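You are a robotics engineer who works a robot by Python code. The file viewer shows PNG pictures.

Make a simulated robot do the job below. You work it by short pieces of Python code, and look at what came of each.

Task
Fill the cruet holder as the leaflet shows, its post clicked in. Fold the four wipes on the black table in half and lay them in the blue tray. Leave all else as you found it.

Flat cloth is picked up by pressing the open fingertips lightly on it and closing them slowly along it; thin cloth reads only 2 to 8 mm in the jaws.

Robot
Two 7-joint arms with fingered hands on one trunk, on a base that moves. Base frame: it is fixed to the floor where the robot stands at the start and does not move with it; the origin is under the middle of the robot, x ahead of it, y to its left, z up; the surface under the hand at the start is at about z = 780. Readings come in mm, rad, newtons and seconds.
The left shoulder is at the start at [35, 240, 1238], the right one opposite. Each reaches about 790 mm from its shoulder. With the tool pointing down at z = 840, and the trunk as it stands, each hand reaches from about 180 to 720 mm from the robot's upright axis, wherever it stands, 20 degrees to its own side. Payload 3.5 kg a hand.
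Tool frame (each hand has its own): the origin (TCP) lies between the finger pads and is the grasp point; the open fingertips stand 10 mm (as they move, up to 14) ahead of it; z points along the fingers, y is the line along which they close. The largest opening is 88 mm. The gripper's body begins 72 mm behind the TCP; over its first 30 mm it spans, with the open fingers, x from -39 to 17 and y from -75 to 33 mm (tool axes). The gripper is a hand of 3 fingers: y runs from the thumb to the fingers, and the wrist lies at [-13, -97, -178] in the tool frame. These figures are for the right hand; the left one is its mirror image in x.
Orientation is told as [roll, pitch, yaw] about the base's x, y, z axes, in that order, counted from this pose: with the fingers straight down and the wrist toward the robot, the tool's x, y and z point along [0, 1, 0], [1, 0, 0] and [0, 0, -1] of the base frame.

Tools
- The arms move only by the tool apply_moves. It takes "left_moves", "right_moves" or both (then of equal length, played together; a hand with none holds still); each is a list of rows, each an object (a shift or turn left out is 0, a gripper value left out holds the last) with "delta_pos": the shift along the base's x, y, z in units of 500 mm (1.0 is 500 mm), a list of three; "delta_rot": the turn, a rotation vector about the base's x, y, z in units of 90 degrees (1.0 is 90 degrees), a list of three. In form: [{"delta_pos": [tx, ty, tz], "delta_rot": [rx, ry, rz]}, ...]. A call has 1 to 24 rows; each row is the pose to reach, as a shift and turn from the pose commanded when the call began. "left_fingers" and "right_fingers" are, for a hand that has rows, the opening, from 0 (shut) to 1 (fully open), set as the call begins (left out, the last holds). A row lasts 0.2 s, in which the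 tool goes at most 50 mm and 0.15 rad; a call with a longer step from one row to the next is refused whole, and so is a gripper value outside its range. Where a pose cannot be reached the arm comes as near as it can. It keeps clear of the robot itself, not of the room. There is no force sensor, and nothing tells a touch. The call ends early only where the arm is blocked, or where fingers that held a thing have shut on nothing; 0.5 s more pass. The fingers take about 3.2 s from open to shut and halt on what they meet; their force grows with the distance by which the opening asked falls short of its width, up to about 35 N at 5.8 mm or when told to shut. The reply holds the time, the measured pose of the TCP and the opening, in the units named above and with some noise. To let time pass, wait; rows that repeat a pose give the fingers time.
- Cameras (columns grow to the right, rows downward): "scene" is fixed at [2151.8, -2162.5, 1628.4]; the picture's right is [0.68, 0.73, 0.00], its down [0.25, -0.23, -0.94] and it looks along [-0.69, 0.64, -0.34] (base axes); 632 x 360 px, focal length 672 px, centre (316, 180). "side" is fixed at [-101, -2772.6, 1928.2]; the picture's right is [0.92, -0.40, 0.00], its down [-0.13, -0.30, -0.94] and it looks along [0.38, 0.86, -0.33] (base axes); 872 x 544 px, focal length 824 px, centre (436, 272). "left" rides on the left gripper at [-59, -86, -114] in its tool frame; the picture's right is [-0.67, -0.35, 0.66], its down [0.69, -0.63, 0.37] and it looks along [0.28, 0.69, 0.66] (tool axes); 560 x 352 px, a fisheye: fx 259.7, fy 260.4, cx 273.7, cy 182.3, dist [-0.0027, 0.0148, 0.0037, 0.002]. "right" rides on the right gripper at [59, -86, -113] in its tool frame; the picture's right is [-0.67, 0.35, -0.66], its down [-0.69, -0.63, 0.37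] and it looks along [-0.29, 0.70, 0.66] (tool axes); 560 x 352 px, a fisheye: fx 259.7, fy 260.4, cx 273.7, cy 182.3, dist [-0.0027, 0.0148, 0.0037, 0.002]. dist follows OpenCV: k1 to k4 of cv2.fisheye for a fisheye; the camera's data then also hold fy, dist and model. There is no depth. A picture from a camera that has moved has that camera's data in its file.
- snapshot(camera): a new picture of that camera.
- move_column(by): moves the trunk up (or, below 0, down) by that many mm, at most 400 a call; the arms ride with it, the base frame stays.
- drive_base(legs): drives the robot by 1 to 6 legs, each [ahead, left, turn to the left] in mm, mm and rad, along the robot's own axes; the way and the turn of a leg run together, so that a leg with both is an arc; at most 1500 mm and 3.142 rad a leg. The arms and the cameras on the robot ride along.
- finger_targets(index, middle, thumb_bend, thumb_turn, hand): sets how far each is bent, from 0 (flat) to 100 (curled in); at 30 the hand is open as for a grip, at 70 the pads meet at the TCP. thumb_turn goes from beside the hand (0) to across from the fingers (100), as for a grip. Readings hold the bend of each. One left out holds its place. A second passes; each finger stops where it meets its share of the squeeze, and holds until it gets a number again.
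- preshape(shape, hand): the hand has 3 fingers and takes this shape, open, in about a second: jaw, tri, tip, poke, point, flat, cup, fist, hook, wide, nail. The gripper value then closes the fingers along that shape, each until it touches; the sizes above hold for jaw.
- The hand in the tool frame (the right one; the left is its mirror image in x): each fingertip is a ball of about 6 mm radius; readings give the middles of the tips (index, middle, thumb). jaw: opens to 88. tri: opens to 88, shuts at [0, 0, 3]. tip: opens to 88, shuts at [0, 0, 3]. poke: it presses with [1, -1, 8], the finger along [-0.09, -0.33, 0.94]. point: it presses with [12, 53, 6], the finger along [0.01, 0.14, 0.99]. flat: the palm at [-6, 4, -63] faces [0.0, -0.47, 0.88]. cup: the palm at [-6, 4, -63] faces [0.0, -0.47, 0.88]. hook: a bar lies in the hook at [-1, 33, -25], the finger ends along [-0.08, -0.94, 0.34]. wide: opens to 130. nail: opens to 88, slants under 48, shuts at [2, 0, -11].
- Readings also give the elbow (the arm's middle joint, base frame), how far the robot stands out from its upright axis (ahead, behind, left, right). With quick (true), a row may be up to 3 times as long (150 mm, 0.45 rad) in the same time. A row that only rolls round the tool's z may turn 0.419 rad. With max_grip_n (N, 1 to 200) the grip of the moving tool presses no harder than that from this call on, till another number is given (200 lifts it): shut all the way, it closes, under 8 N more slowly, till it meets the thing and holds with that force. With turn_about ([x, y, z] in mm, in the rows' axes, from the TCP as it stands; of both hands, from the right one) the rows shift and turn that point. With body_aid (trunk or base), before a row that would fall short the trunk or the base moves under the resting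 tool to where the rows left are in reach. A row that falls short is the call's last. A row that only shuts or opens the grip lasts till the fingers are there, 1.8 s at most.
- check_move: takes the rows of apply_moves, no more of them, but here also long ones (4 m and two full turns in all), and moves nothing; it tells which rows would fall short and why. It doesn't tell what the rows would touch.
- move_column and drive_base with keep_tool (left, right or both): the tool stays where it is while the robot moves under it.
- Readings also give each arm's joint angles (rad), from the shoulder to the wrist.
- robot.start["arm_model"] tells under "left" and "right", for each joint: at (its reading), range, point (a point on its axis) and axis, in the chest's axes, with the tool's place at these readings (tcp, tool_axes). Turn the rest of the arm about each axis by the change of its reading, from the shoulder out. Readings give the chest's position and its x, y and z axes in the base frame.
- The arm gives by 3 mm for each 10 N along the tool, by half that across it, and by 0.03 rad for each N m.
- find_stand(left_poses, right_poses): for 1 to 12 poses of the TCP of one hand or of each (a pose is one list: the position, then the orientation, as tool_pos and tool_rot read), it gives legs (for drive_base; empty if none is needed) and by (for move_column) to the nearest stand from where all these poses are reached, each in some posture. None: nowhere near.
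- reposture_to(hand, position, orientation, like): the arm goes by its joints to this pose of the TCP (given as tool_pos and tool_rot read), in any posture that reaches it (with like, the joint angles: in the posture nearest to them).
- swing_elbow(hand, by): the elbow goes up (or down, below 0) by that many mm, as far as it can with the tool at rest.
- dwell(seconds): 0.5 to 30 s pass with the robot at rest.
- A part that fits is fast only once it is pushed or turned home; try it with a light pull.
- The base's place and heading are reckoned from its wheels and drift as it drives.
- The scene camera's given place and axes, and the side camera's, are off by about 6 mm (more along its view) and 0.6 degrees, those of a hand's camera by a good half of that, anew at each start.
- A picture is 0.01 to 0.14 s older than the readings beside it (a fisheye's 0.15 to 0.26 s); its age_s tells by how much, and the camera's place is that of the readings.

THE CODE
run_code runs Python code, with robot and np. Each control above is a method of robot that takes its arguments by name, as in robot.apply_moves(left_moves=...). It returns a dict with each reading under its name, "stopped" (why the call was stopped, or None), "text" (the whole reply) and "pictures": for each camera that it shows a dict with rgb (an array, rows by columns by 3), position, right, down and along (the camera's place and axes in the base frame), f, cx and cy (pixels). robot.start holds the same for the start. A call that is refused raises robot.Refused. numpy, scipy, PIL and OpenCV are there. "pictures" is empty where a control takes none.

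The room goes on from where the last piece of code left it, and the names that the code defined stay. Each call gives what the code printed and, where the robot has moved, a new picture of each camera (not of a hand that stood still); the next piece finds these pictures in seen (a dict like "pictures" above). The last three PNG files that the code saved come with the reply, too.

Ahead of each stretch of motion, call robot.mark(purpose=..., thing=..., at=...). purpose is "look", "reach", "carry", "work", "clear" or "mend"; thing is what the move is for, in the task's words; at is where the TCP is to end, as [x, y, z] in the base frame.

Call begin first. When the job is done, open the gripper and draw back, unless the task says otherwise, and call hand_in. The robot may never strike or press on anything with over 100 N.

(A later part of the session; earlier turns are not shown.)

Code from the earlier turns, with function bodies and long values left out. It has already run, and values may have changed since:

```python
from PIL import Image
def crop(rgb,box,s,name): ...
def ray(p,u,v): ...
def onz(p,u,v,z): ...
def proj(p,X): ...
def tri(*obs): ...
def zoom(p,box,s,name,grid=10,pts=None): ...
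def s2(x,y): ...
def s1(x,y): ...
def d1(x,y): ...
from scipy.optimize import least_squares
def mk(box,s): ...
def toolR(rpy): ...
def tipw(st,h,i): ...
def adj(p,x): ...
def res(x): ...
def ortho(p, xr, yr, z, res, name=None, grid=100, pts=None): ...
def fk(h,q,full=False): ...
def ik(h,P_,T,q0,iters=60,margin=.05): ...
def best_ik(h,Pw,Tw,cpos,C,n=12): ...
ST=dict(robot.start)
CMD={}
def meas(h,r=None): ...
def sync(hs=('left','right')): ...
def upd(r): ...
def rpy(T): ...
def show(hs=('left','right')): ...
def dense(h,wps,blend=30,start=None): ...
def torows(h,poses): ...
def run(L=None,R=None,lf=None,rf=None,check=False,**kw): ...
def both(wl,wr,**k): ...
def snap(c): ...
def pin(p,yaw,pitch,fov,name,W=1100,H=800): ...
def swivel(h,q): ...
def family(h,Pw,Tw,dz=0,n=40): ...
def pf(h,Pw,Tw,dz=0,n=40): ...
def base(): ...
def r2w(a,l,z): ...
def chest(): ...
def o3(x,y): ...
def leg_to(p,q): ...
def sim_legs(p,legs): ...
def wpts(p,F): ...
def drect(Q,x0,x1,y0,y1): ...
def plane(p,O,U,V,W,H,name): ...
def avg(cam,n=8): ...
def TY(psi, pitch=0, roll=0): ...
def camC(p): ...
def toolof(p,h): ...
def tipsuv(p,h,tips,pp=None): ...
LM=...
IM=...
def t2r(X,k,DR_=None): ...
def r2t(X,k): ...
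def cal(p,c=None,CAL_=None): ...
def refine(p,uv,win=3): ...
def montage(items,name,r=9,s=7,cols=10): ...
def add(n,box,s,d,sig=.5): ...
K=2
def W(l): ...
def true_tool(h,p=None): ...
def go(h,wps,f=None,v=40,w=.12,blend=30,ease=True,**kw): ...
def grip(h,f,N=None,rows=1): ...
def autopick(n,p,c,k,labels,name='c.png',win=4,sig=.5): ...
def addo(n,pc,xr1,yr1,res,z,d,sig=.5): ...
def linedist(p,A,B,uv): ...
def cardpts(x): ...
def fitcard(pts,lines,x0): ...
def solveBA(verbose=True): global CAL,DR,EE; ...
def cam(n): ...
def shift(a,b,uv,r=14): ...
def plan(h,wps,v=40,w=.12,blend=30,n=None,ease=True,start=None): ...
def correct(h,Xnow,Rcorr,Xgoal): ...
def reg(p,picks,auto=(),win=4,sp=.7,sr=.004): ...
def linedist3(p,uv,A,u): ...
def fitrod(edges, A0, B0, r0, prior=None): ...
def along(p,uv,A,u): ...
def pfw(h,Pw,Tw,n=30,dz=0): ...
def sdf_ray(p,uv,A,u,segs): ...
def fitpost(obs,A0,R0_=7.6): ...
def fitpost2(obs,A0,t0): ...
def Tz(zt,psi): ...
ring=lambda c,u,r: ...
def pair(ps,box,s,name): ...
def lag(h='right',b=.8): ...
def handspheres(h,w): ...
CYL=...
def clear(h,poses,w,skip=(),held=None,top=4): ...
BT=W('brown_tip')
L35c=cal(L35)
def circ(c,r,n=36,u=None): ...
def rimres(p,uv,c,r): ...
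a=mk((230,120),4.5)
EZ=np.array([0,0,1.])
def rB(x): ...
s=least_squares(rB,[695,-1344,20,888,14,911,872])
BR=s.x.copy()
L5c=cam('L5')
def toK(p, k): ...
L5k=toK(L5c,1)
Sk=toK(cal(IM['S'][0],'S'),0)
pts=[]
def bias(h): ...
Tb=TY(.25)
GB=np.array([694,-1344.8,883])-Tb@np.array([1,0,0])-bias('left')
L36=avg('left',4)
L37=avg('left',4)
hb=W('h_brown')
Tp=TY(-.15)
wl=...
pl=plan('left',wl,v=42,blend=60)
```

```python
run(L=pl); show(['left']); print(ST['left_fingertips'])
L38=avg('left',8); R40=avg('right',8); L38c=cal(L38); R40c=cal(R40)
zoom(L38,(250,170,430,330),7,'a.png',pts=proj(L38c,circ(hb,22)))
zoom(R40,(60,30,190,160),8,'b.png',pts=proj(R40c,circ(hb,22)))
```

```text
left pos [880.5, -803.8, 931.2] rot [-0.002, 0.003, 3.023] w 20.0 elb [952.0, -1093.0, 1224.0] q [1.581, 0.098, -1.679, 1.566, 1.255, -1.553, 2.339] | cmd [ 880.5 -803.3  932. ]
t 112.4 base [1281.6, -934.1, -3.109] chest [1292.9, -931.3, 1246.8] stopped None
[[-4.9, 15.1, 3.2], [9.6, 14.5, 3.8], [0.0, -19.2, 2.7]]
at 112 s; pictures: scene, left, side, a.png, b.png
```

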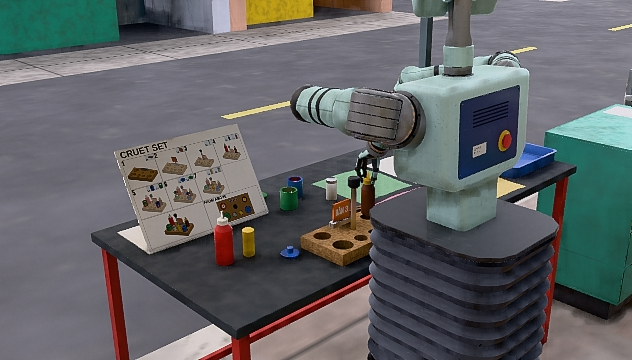

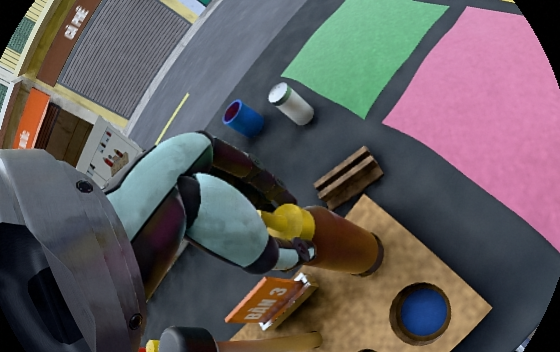

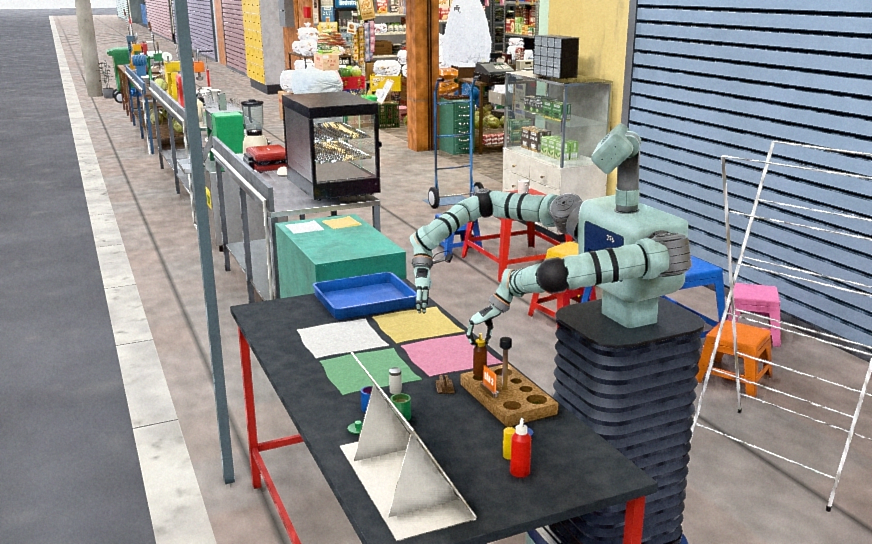

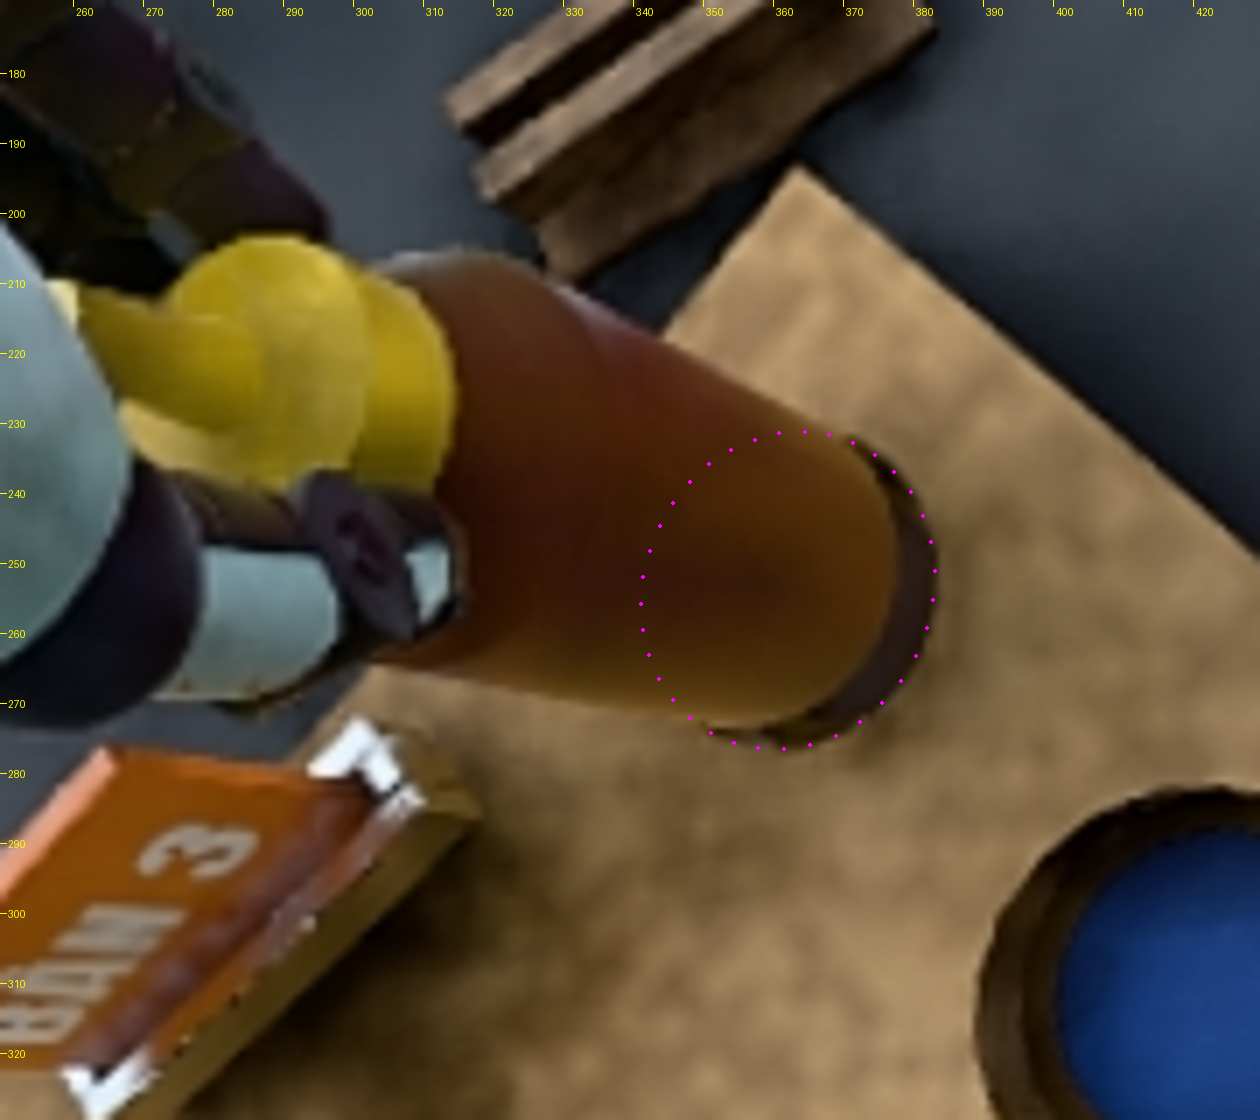

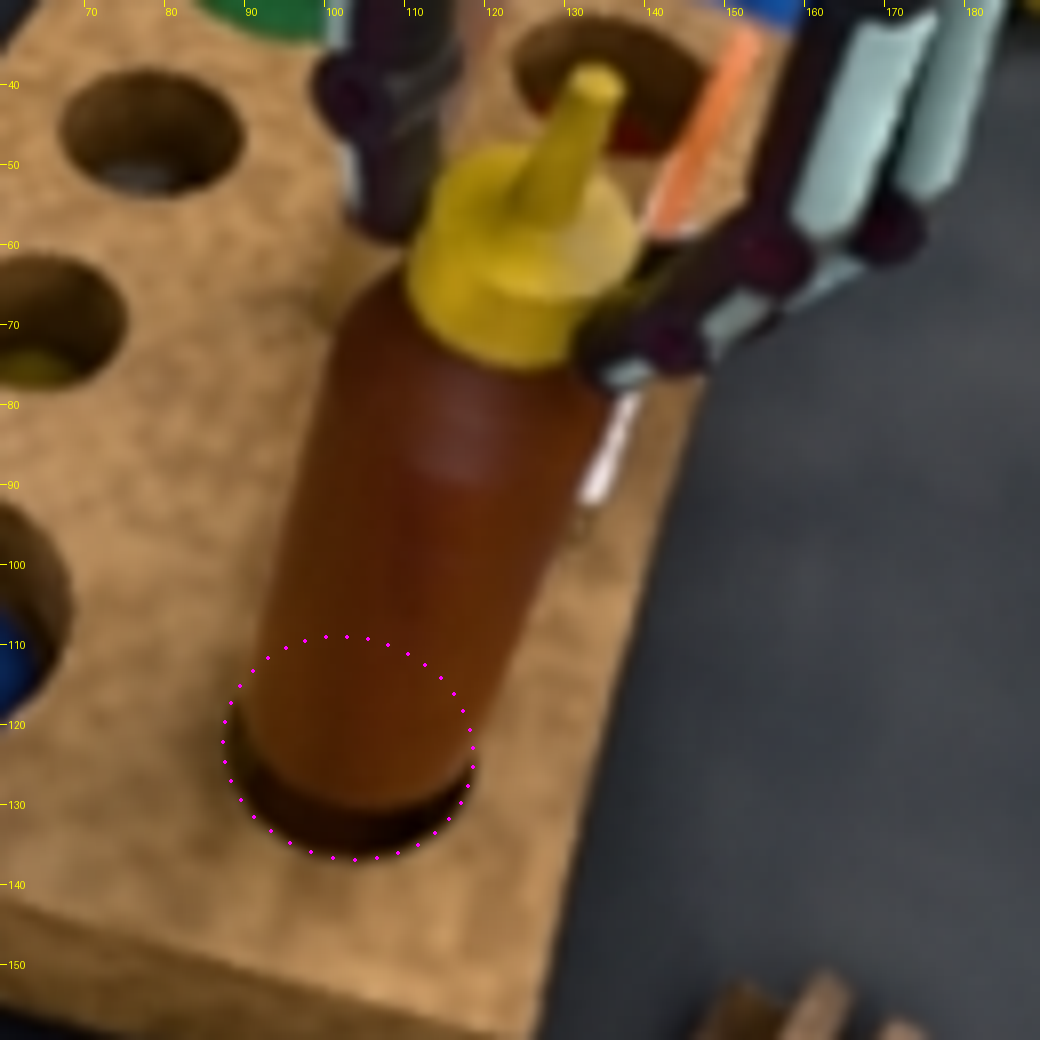

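```python
import inspect
show()
print(CYL)
```

```text
left pos [880.5, -803.8, 931.2] rot [-0.002, 0.003, 3.023] w 20.0 elb [952.0, -1093.0, 1224.0] q [1.581, 0.098, -1.679, 1.566, 1.255, -1.553, 2.339] | cmd [ 880.5 -803.3  932. ]
right pos [770.8, -640.0, 1000.1] rot [0.002, -0.01, -2.11] w 52.9 elb [1071.0, -442.0, 1245.0] q [1.028, 1.353, -1.145, 1.604, 2.243, -0.939, -0.501] | cmd [ 770. -640. 1000.]
t 112.4 base [1281.6, -934.1, -3.109] chest [1292.9, -931.3, 1246.8] stopped None
{'post': (array([ 915.4, -896.4]), 7.7, 816, 945), 'knob': (array([ 915.4, -896.4]), 18.5, 943, 974), 'red': (array([  780.3, -1246.6]), 23.5, 779, 885), 'redcap': (array([  780.3, -1246.6]), 14, 885, 933), 'brown': (array([  695.3, -1344. ]), 21, 779, 863), 'browncap': (array([  695.3, -1344. ]), 14, 863, 911), 'yellow': (array([  789.3, -1171.9]), 17, 779, 858), 'salt': (array([ 641.4, -727.5]), 17.5, 779, 855), 'gpot': (array([ 603.3, -878.1]), 28, 779, 843), 'bpot': (array([ 540.4, -799.8]), 26, 779, 843), 'card0': (array([ 866.5, -928. ]), 5, 816, 886), 'card1': (array([ 866.1, -918. ]), 5, 816, 886), 'card2': (array([ 865.7, -908. ]), 5, 816, 886), 'card3': (array([ 865.3, -898. ]), 5, 816, 886), 'card4': (array([ 864.9, -888. ]), 5, 816, 886), 'card5': (array([ 864.5, -878. ]), 5, 816, 886), 'card6': (array([ 864.1, -868. ]), 5, 816, 886)}
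at 112 s; pictures: none, as the robot has not moved
```

```python
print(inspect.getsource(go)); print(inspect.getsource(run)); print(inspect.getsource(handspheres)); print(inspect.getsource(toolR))
robot.mark(purpose='carry',thing='brown bottle',at=[881.3,-803.3,899])
r=go('left',[([881.3,-803.3,922],None),([881.3,-803.3,901],None)],v=7,blend=3)
show('left'); print('lag',lag('left',-.7))
```

```text
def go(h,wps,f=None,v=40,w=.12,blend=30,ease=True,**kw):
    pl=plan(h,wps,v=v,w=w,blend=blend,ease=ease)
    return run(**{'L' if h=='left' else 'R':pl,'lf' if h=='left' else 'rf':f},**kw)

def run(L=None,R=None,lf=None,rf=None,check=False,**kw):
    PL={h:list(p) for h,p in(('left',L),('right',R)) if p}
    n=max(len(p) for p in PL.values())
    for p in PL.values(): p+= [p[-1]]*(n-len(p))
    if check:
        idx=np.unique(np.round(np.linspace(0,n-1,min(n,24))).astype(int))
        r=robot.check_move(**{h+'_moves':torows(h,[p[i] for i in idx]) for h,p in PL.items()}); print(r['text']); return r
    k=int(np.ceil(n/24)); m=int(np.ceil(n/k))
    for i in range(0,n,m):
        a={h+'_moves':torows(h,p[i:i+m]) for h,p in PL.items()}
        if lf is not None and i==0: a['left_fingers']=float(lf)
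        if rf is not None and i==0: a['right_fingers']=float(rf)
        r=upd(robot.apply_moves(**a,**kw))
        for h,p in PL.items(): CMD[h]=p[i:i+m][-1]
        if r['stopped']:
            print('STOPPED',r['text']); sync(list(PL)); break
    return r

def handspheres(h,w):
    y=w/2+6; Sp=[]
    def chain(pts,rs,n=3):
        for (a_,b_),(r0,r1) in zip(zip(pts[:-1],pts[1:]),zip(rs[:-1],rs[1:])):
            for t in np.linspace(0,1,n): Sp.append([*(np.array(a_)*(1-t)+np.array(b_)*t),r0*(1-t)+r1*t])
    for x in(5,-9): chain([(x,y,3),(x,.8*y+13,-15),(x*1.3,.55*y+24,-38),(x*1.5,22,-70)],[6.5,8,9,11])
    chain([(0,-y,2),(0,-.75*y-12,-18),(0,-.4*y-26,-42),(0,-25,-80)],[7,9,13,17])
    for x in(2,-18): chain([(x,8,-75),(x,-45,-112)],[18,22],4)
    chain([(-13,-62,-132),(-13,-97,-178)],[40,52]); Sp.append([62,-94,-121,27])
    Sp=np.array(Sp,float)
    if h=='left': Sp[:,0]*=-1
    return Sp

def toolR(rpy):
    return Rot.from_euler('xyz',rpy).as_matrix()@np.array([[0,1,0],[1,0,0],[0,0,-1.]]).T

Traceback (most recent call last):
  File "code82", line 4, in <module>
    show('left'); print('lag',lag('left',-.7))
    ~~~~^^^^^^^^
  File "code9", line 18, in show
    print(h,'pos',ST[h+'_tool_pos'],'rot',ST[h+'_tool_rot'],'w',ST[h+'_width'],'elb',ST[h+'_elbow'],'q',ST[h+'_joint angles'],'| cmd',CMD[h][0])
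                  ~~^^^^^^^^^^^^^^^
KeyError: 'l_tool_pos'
at 114 s; pictures: scene, left, side
```

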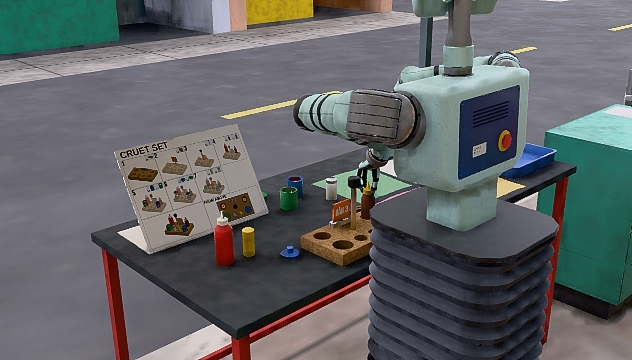

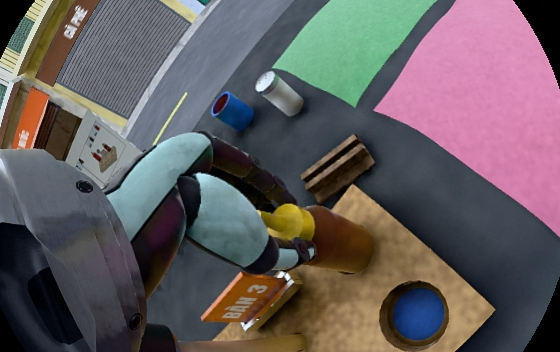

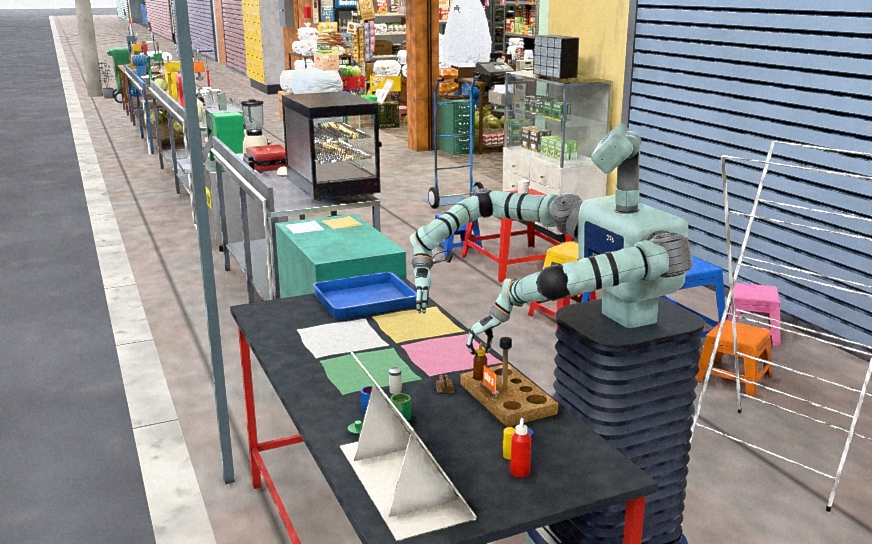

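```python
show(['left']); print('lag',lag('left',-.7))
R41=avg('right',4); zoom(R41,(30,0,170,110),7,'a.png')
L41=avg('left',4); zoom(L41,(230,160,400,290),6,'b.png')
```

```text
left pos [881.4, -803.6, 900.9] rot [-0.002, 0.005, 3.023] w 20.0 elb [957.0, -1090.0, 1203.0] q [1.52, 0.063, -1.717, 1.508, 1.185, -1.517, 2.332] | cmd [ 881.3 -803.3  901. ]
t 113.9 base [1281.6, -934.1, -3.109] chest [1292.9, -931.2, 1246.8] stopped None
lag 0.6
at 114 s; pictures: a.png, b.png
```

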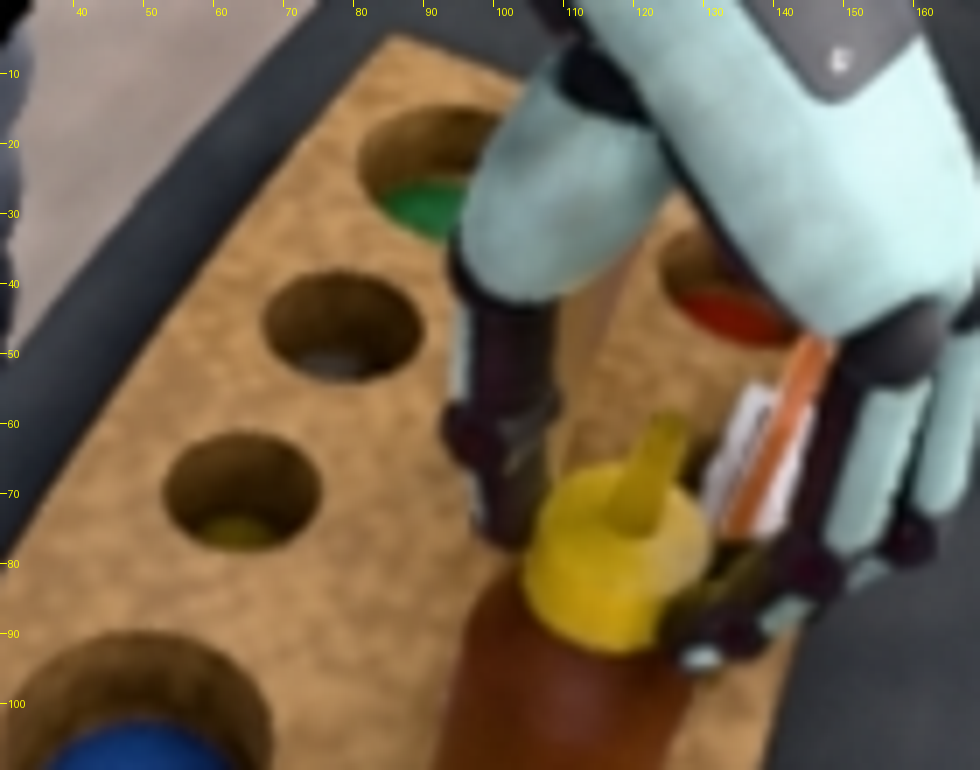

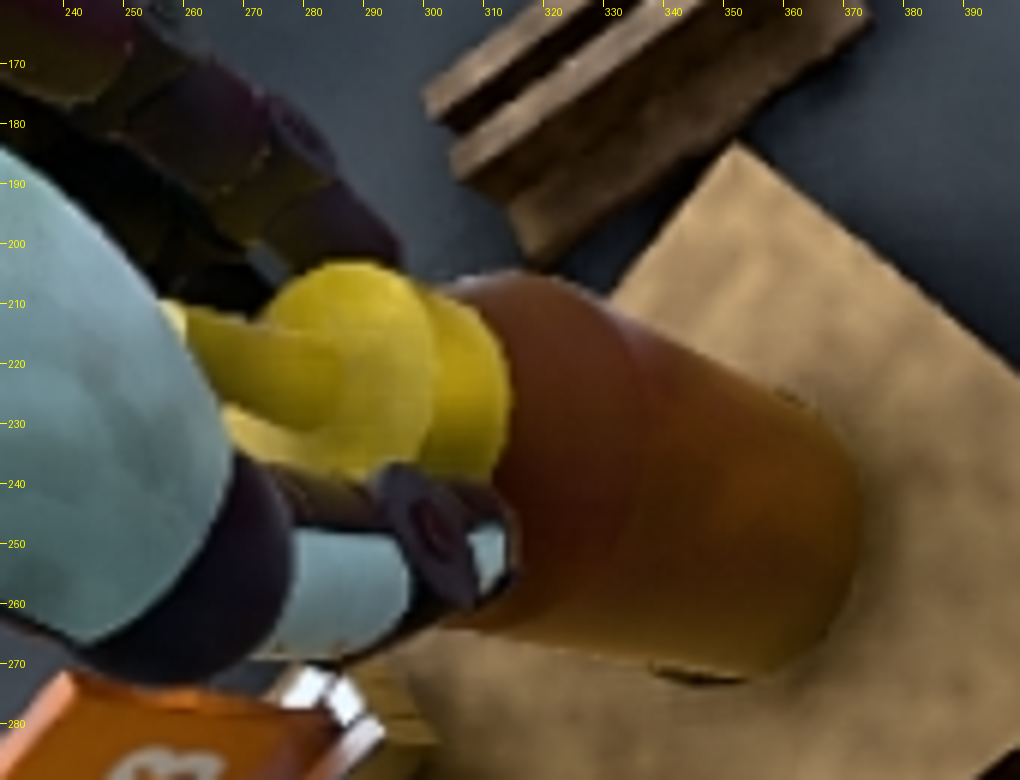

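```python
pair([L38,L41],(250,180,390,290),4,'a.png')
q=cal(R41); hb=W('h_brown')
zoom(R41,(60,50,170,170),7,'b.png',pts=proj(q,np.r_[circ(hb,22),circ([881.4,-803.6,905],14,16)]))
print(hb, W('h_red'))
print([k for k in LM])
```

```text
[ 881.5 -803.3  816.3] [ 889.6 -992.5  816.2]
['green_c1', 'green_c3', 'pink_c1', 'w_00', 'w_01', 'w_11', 'w_10', 'g_01', 'y_00', 'y_01', 'y_11', 'y_10', 'p_01', 'p_11', 'p_10', 'holder_nearx_-y', 'holder_farx_-y', 'holder_farx_+y', 'holder_nearx_+y', 'leaf_tl', 'leaf_tr', 'leaf_bl', 'leaf_back', 'T_10', 'g_10', 'leaf_br', 'leaf_back2', 'holder_bot', 'h_red', 'h_green', 'h_salt', 'h_yel', 'h_blue', 'h_brown', 'h_post', 'salt_top', 'green_top', 'knob', 'post_tip', 'yel_top', 'red_tip', 'brown_tip', 'card_t1', 'card_t2', 'slot1', 'slot2', 'T_01', 'blue_top', 'glid', 'm_brown', 'm_blue', 'm_yel', 'm_salt', 'm_post', 'm_c1', 'm_c2', 'salt_holes', 'slot_a', 'slot_b', 'slot_e2', 'm_red', 'm_green', 'slot_c', 'slot_e1', 'slot_d']
at 114 s; pictures: a.png, b.png
```

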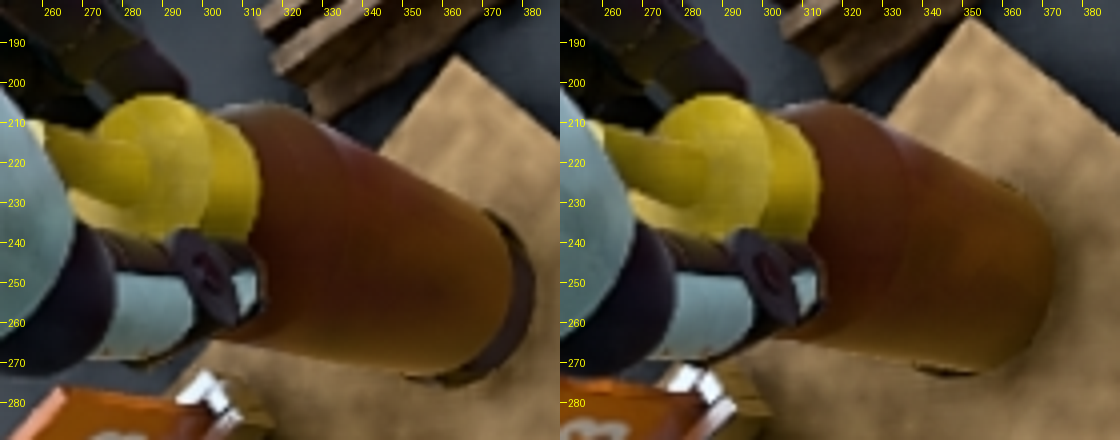

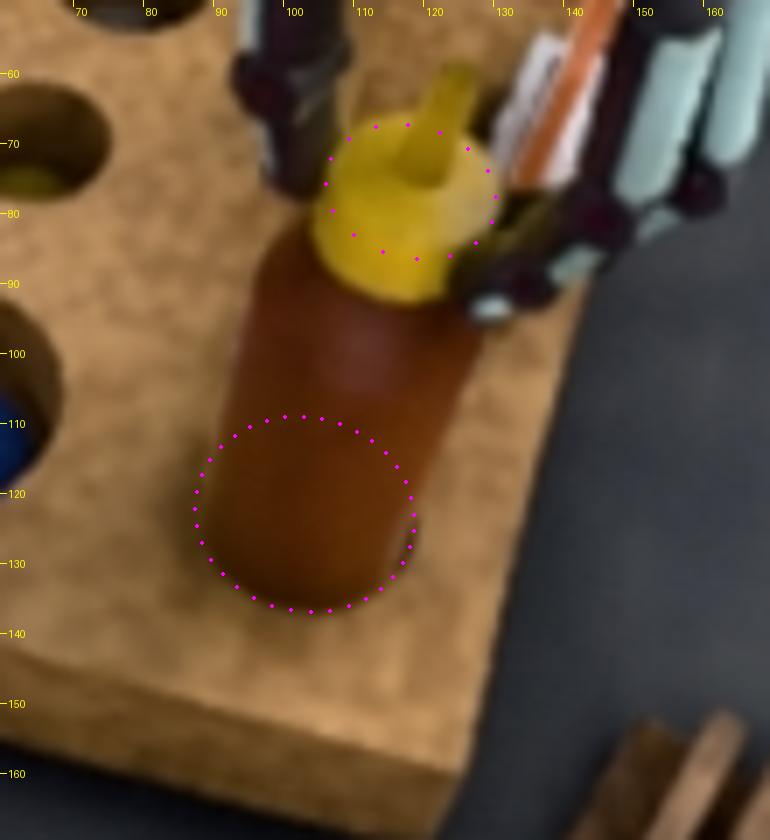

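```python
r=go('left',[([881.3,-803.3,898.5],None)],v=3)
show(['left']); print('lag',lag('left',-.7))
L42=avg('left',4); pair([L41,L42],(250,180,390,290),4,'a.png')
CYL['brown']=(hb[:2].copy(),21,795,880); CYL['browncap']=(hb[:2].copy(),14,880,927)
print(W('red_tip'),W('yel_top'))
```

```text
left pos [881.5, -803.5, 898.2] rot [-0.002, 0.005, 3.023] w 20.0 elb [958.0, -1089.0, 1201.0] q [1.515, 0.059, -1.721, 1.503, 1.178, -1.511, 2.332] | cmd [ 881.3 -803.3  898.5]
t 114.5 base [1281.6, -934.1, -3.109] chest [1292.9, -931.2, 1246.8] stopped None
lag 0.4
[  780.3 -1246.6   930.7] [  789.3 -1171.9   856.6]
at 115 s; pictures: scene, side, a.png
```

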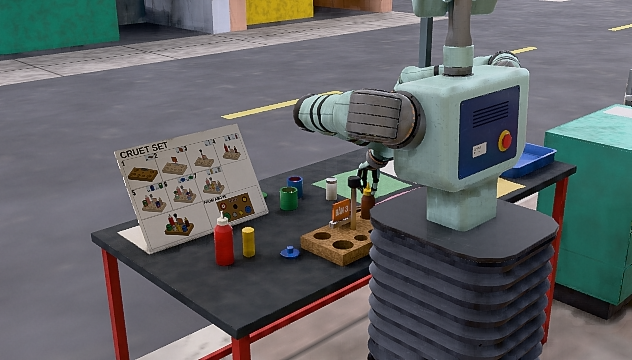

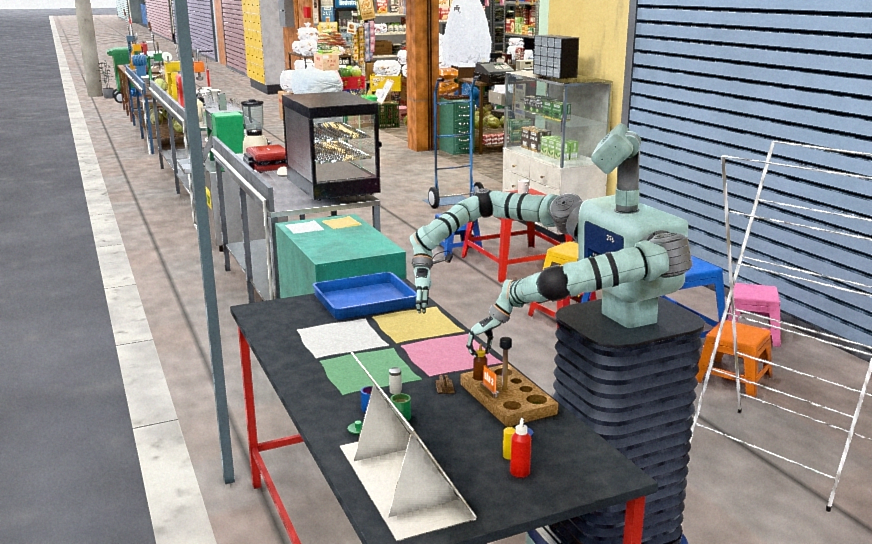

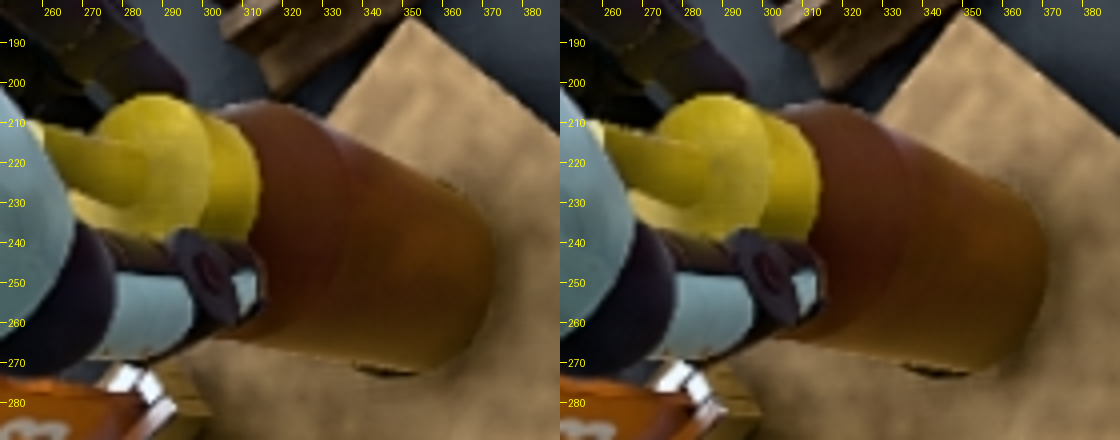

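```python
R42=avg('right',4)
hbl=W('h_blue')
for nm,p,box,s in(('a.png',L42,(365,265,465,352),9),('b.png',R42,(10,75,90,145),11)):
    q=cal(p)
    zoom(p,box,s,nm,pts=proj(q,np.r_[circ(hbl,27.5,48),circ(hbl-[0,0,21],27.5,12),circ(hbl-[0,0,28],27.5,24)]))
print(hbl,W('m_blue'),W('m_brown'),W('m_red'),W('m_green'),W('m_yel'))
```

```text
[ 961.  -799.9  816.2] [  582.2 -1025.2   808.9] [  565.5 -1025.5   838.1] [  566.5 -1104.9   837.9] [  583.4 -1104.7   809.1] [  584.  -1053.1   807.3]
at 115 s; pictures: a.png, b.png
```

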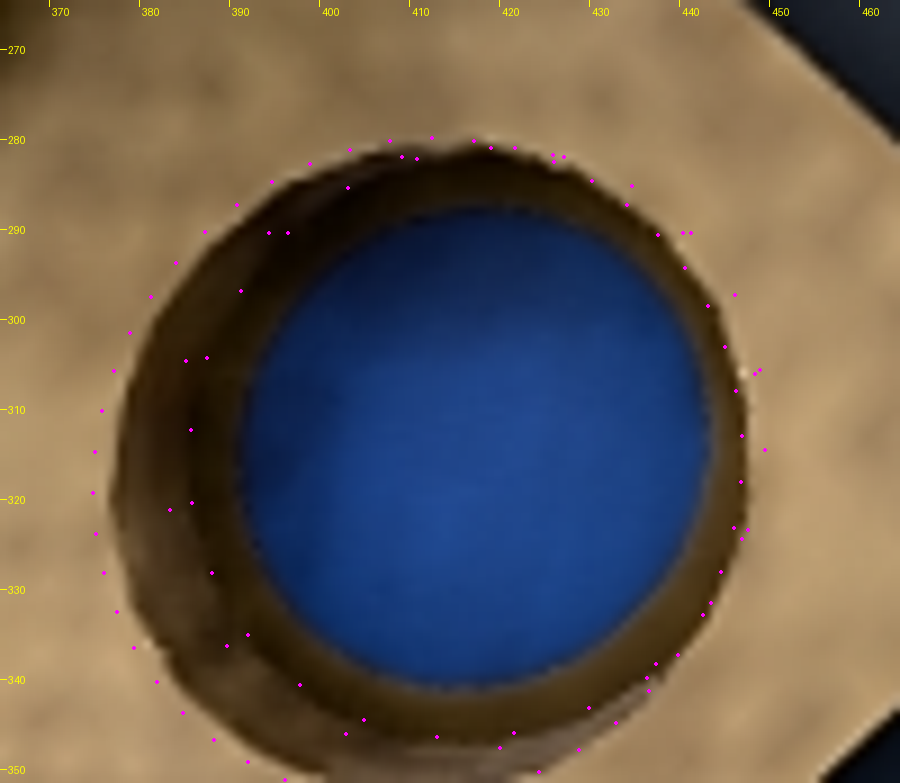

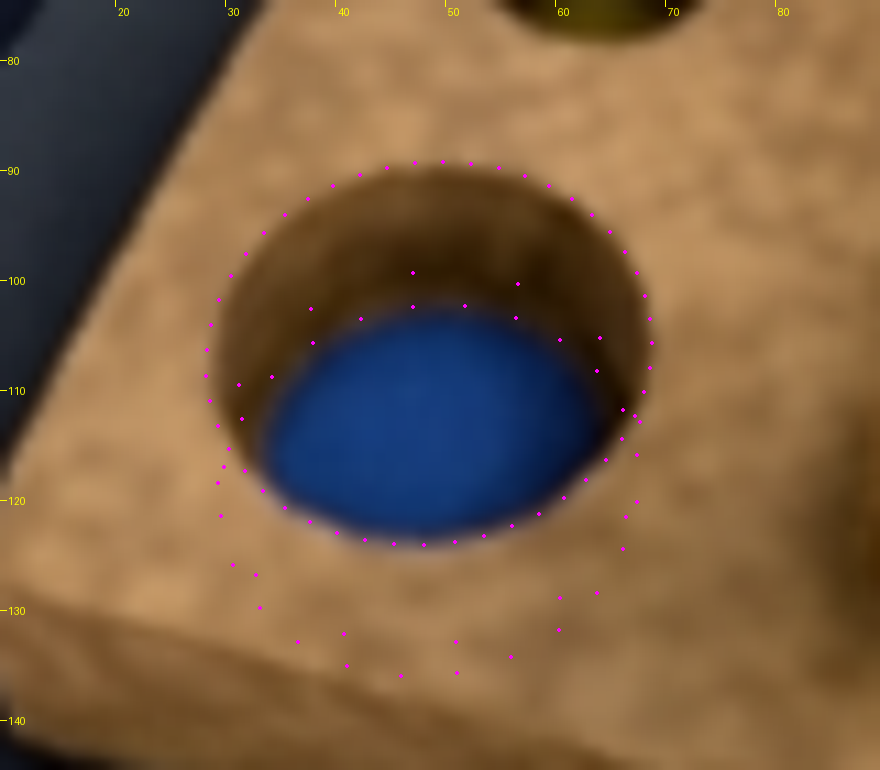

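```python
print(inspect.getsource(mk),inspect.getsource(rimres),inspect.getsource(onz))
a=mk((365,265,465,352),9); b=mk((10,75,90,145),11)
dl=[a(*x) for x in[(480,207),(600,240),(690,340),(709,430),(660,590),(560,668),(450,688),(330,650),(240,490),(270,330),(360,240)]]
dr=[b(*x) for x in[(440,307),(530,328),(590,395),(330,345),(275,410),(265,470)]]
rl=[a(*x) for x in[(470,148),(620,190),(720,310),(749,480),(690,640),(560,762),(260,742),(150,640),(112,490),(160,310),(290,190)]]
rr=[b(*x) for x in[(440,165),(570,205),(650,340),(610,460),(430,540),(270,495),(211,370),(280,222)]]
ql,qr=cal(L42),cal(R42)
def fitc(q,uv,z):
    P=np.array([onz(q,u,z) for u in uv])[:,:2]
    s=least_squares(lambda e:np.linalg.norm(P-e[:2],axis=1)-e[2],[*P.mean(0),20]); return s.x,np.std(s.fun)
print('rim',fitc(ql,rl,816.2),fitc(qr,rr,816.2))
for z in(797,795,793,791,789): print(z,fitc(ql,dl,z),fitc(qr,dr,z))
```

```text
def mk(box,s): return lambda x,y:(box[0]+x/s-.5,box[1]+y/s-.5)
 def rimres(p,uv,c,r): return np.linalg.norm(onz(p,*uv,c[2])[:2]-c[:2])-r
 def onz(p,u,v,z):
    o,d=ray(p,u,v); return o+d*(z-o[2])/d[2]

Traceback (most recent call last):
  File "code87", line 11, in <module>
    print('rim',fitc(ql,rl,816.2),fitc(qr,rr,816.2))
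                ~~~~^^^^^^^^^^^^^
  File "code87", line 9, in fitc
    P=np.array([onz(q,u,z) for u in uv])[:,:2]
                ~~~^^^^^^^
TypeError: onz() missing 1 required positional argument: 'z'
at 115 s; pictures: none, as the robot has not moved
```

```python
def fitc(q,uv,z):
    P=np.array([onz(q,*u,z) for u in uv])[:,:2]
    s=least_squares(lambda e:np.linalg.norm(P-e[:2],axis=1)-e[2],[*P.mean(0),20]); return s.x,round(float(np.std(s.fun)),2)
print('rim',fitc(ql,rl,816.2),fitc(qr,rr,816.2))
for z in(797,795,793,791,789): print(z,fitc(ql,dl,z),fitc(qr,dr,z))
```

```text
rim (array([ 961.7, -798.9,   26.9]), 0.31) (array([ 960.8, -799.9,   27.2]), 0.31)
797 (array([ 961.7, -798.7,   21.7]), 0.18) (array([ 960.1, -799. ,   21.7]), 0.12)
795 (array([ 961.6, -799.1,   21.9]), 0.18) (array([ 960.7, -800.3,   21.8]), 0.12)
793 (array([ 961.5, -799.5,   22.1]), 0.18) (array([ 961.3, -801.5,   22. ]), 0.12)
791 (array([ 961.3, -799.9,   22.3]), 0.18) (array([ 961.8, -802.8,   22.1]), 0.12)
789 (array([ 961.2, -800.3,   22.5]), 0.19) (array([ 962.4, -804.1,   22.2]), 0.12)
at 115 s; pictures: none, as the robot has not moved
```

```python
Tg=TY(0.15)
pl=plan('left',[([881.3,-803.3,965],None),([840,-900,995],None),([779.5,-1248,990],Tg),([779.5,-1248,955],Tg)],v=42,blend=30)
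print(len(pl)); clear('left',pl,48)
run(L=pl,check=True)
print(ST['right_tool_pos'],ST['left_elbow'])
```

```text
15
left clearance [('browncap', (9, 0, 18)), ('knob', (18, 3, 18)), ('redcap', (18, 14, 18)), ('brown', (35, 0, 0))]
every row is in reach
left fingertips at the last pose, as now bent (base frame): [[763.0, -1246.0, 952.0], [767.0, -1261.0, 951.0], [798.0, -1245.0, 952.0]]
[770.7, -639.9, 1000.0] [958.0, -1089.0, 1201.0]
at 115 s; pictures: scene, side
```

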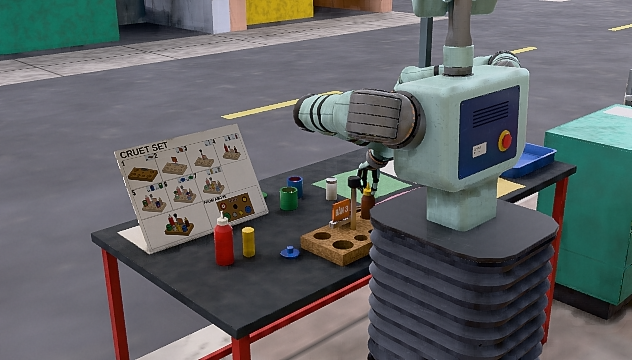

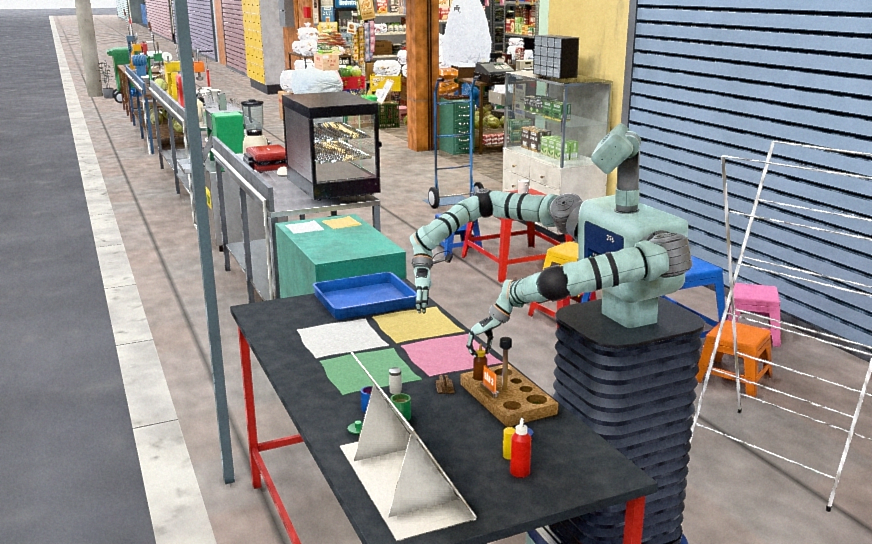

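```python
robot.mark(purpose='clear',thing='brown bottle',at=[881,-803,965])
grip('left',.55)
robot.mark(purpose='reach',thing='red bottle',at=[779.5,-1248,903])
pl=plan('left',[([881.3,-803.3,975],None),([835,-890,1003],None),([779.5,-1248,990],Tg),([779.5,-1248,945],Tg)],v=42,blend=30)
clear('left',pl,48)
run(L=pl); show(['left'])
L43=avg('left',4); q=cal(L43)
c=np.array([779.5,-1248,0])
zoom(L43,(260,150,440,300),6,'a.png',pts=proj(q,np.r_[circ(c+[0,0,907],14,24),circ(c+[0,0,779],23,24),[c+[0,0,930.7]]]))
```

```text
left clearance [('browncap', (9, 0, 18)), ('redcap', (11, 15, 18)), ('knob', (27, 3, 18)), ('brown', (34, 0, 0))]
left pos [779.0, -1248.1, 944.5] rot [0.002, 0.0, -2.965] w 46.7 elb [1061.0, -1412.0, 1271.0] q [1.328, 1.264, -1.691, 1.871, 0.983, -0.984, 1.775] | cmd [  779.5 -1248.    945. ]
t 120.3 base [1281.6, -934.1, -3.109] chest [1293.2, -933.4, 1246.8] stopped None
at 120 s; pictures: scene, left, side, a.png
```

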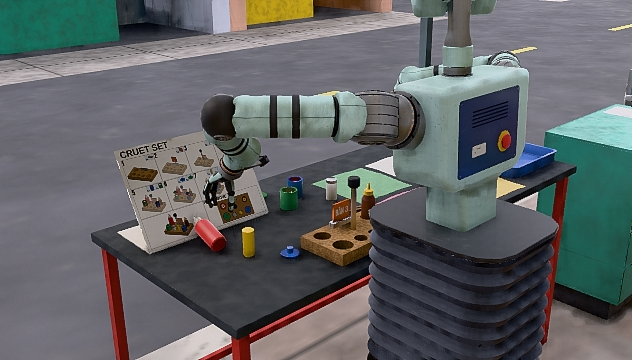

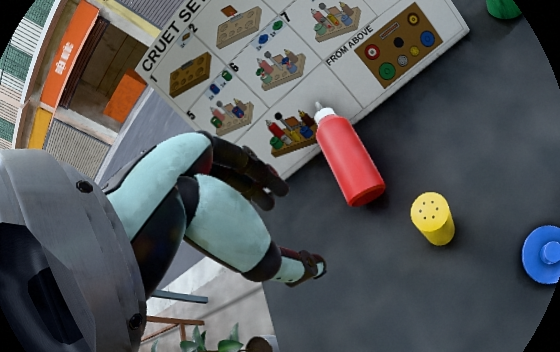

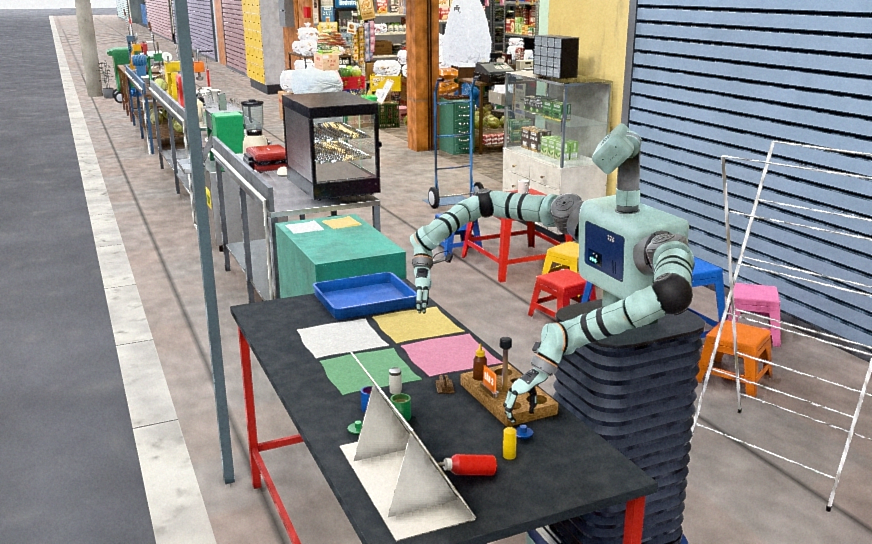

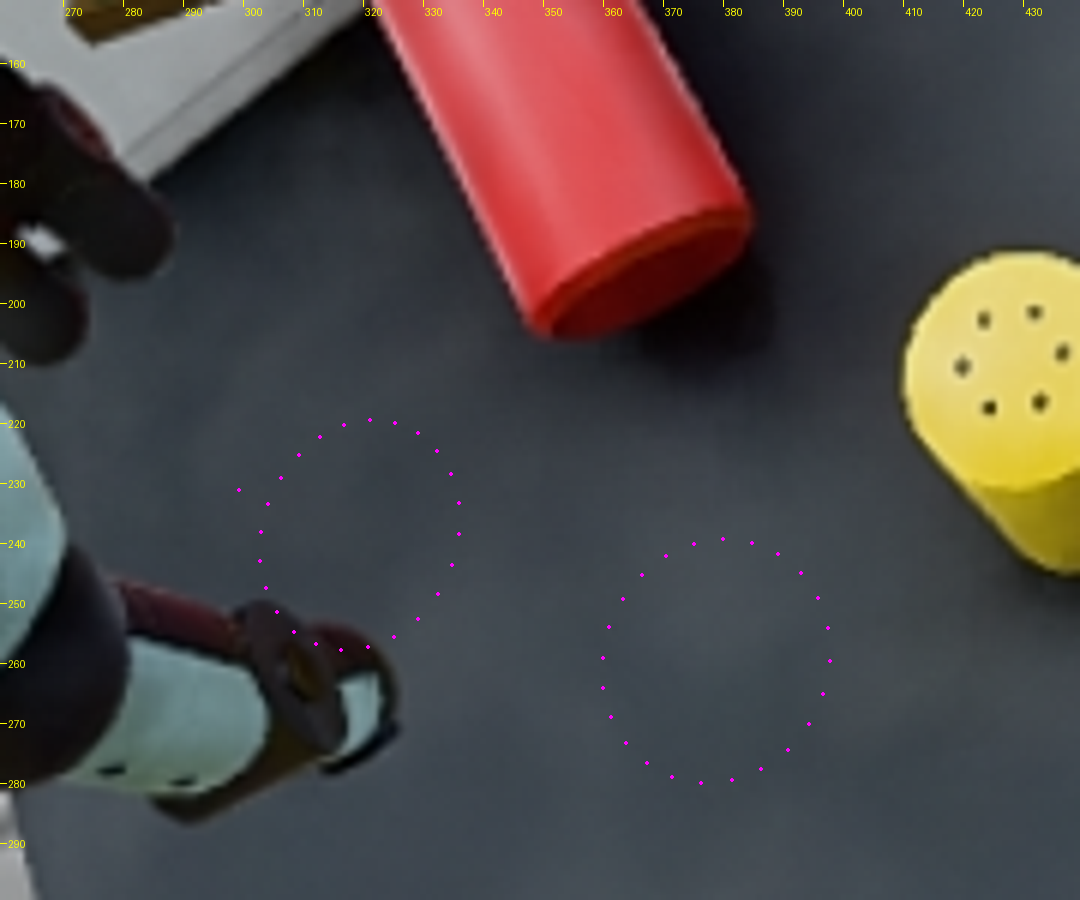

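```python
r=robot.snapshot(camera='left'); print(r['text'][:600])
L44=avg('left',4); S44=avg('scene',4); D44=avg('side',4)
Image.fromarray(L44['rgb']).resize((1120,704),Image.BICUBIC).save('a.png')
zoom(S44,(100,120,400,300),4,'b.png'); zoom(D44,(330,320,600,540),4,'c.png')
```

```text
taken
at 120 s; pictures: a.png, b.png, c.png
```

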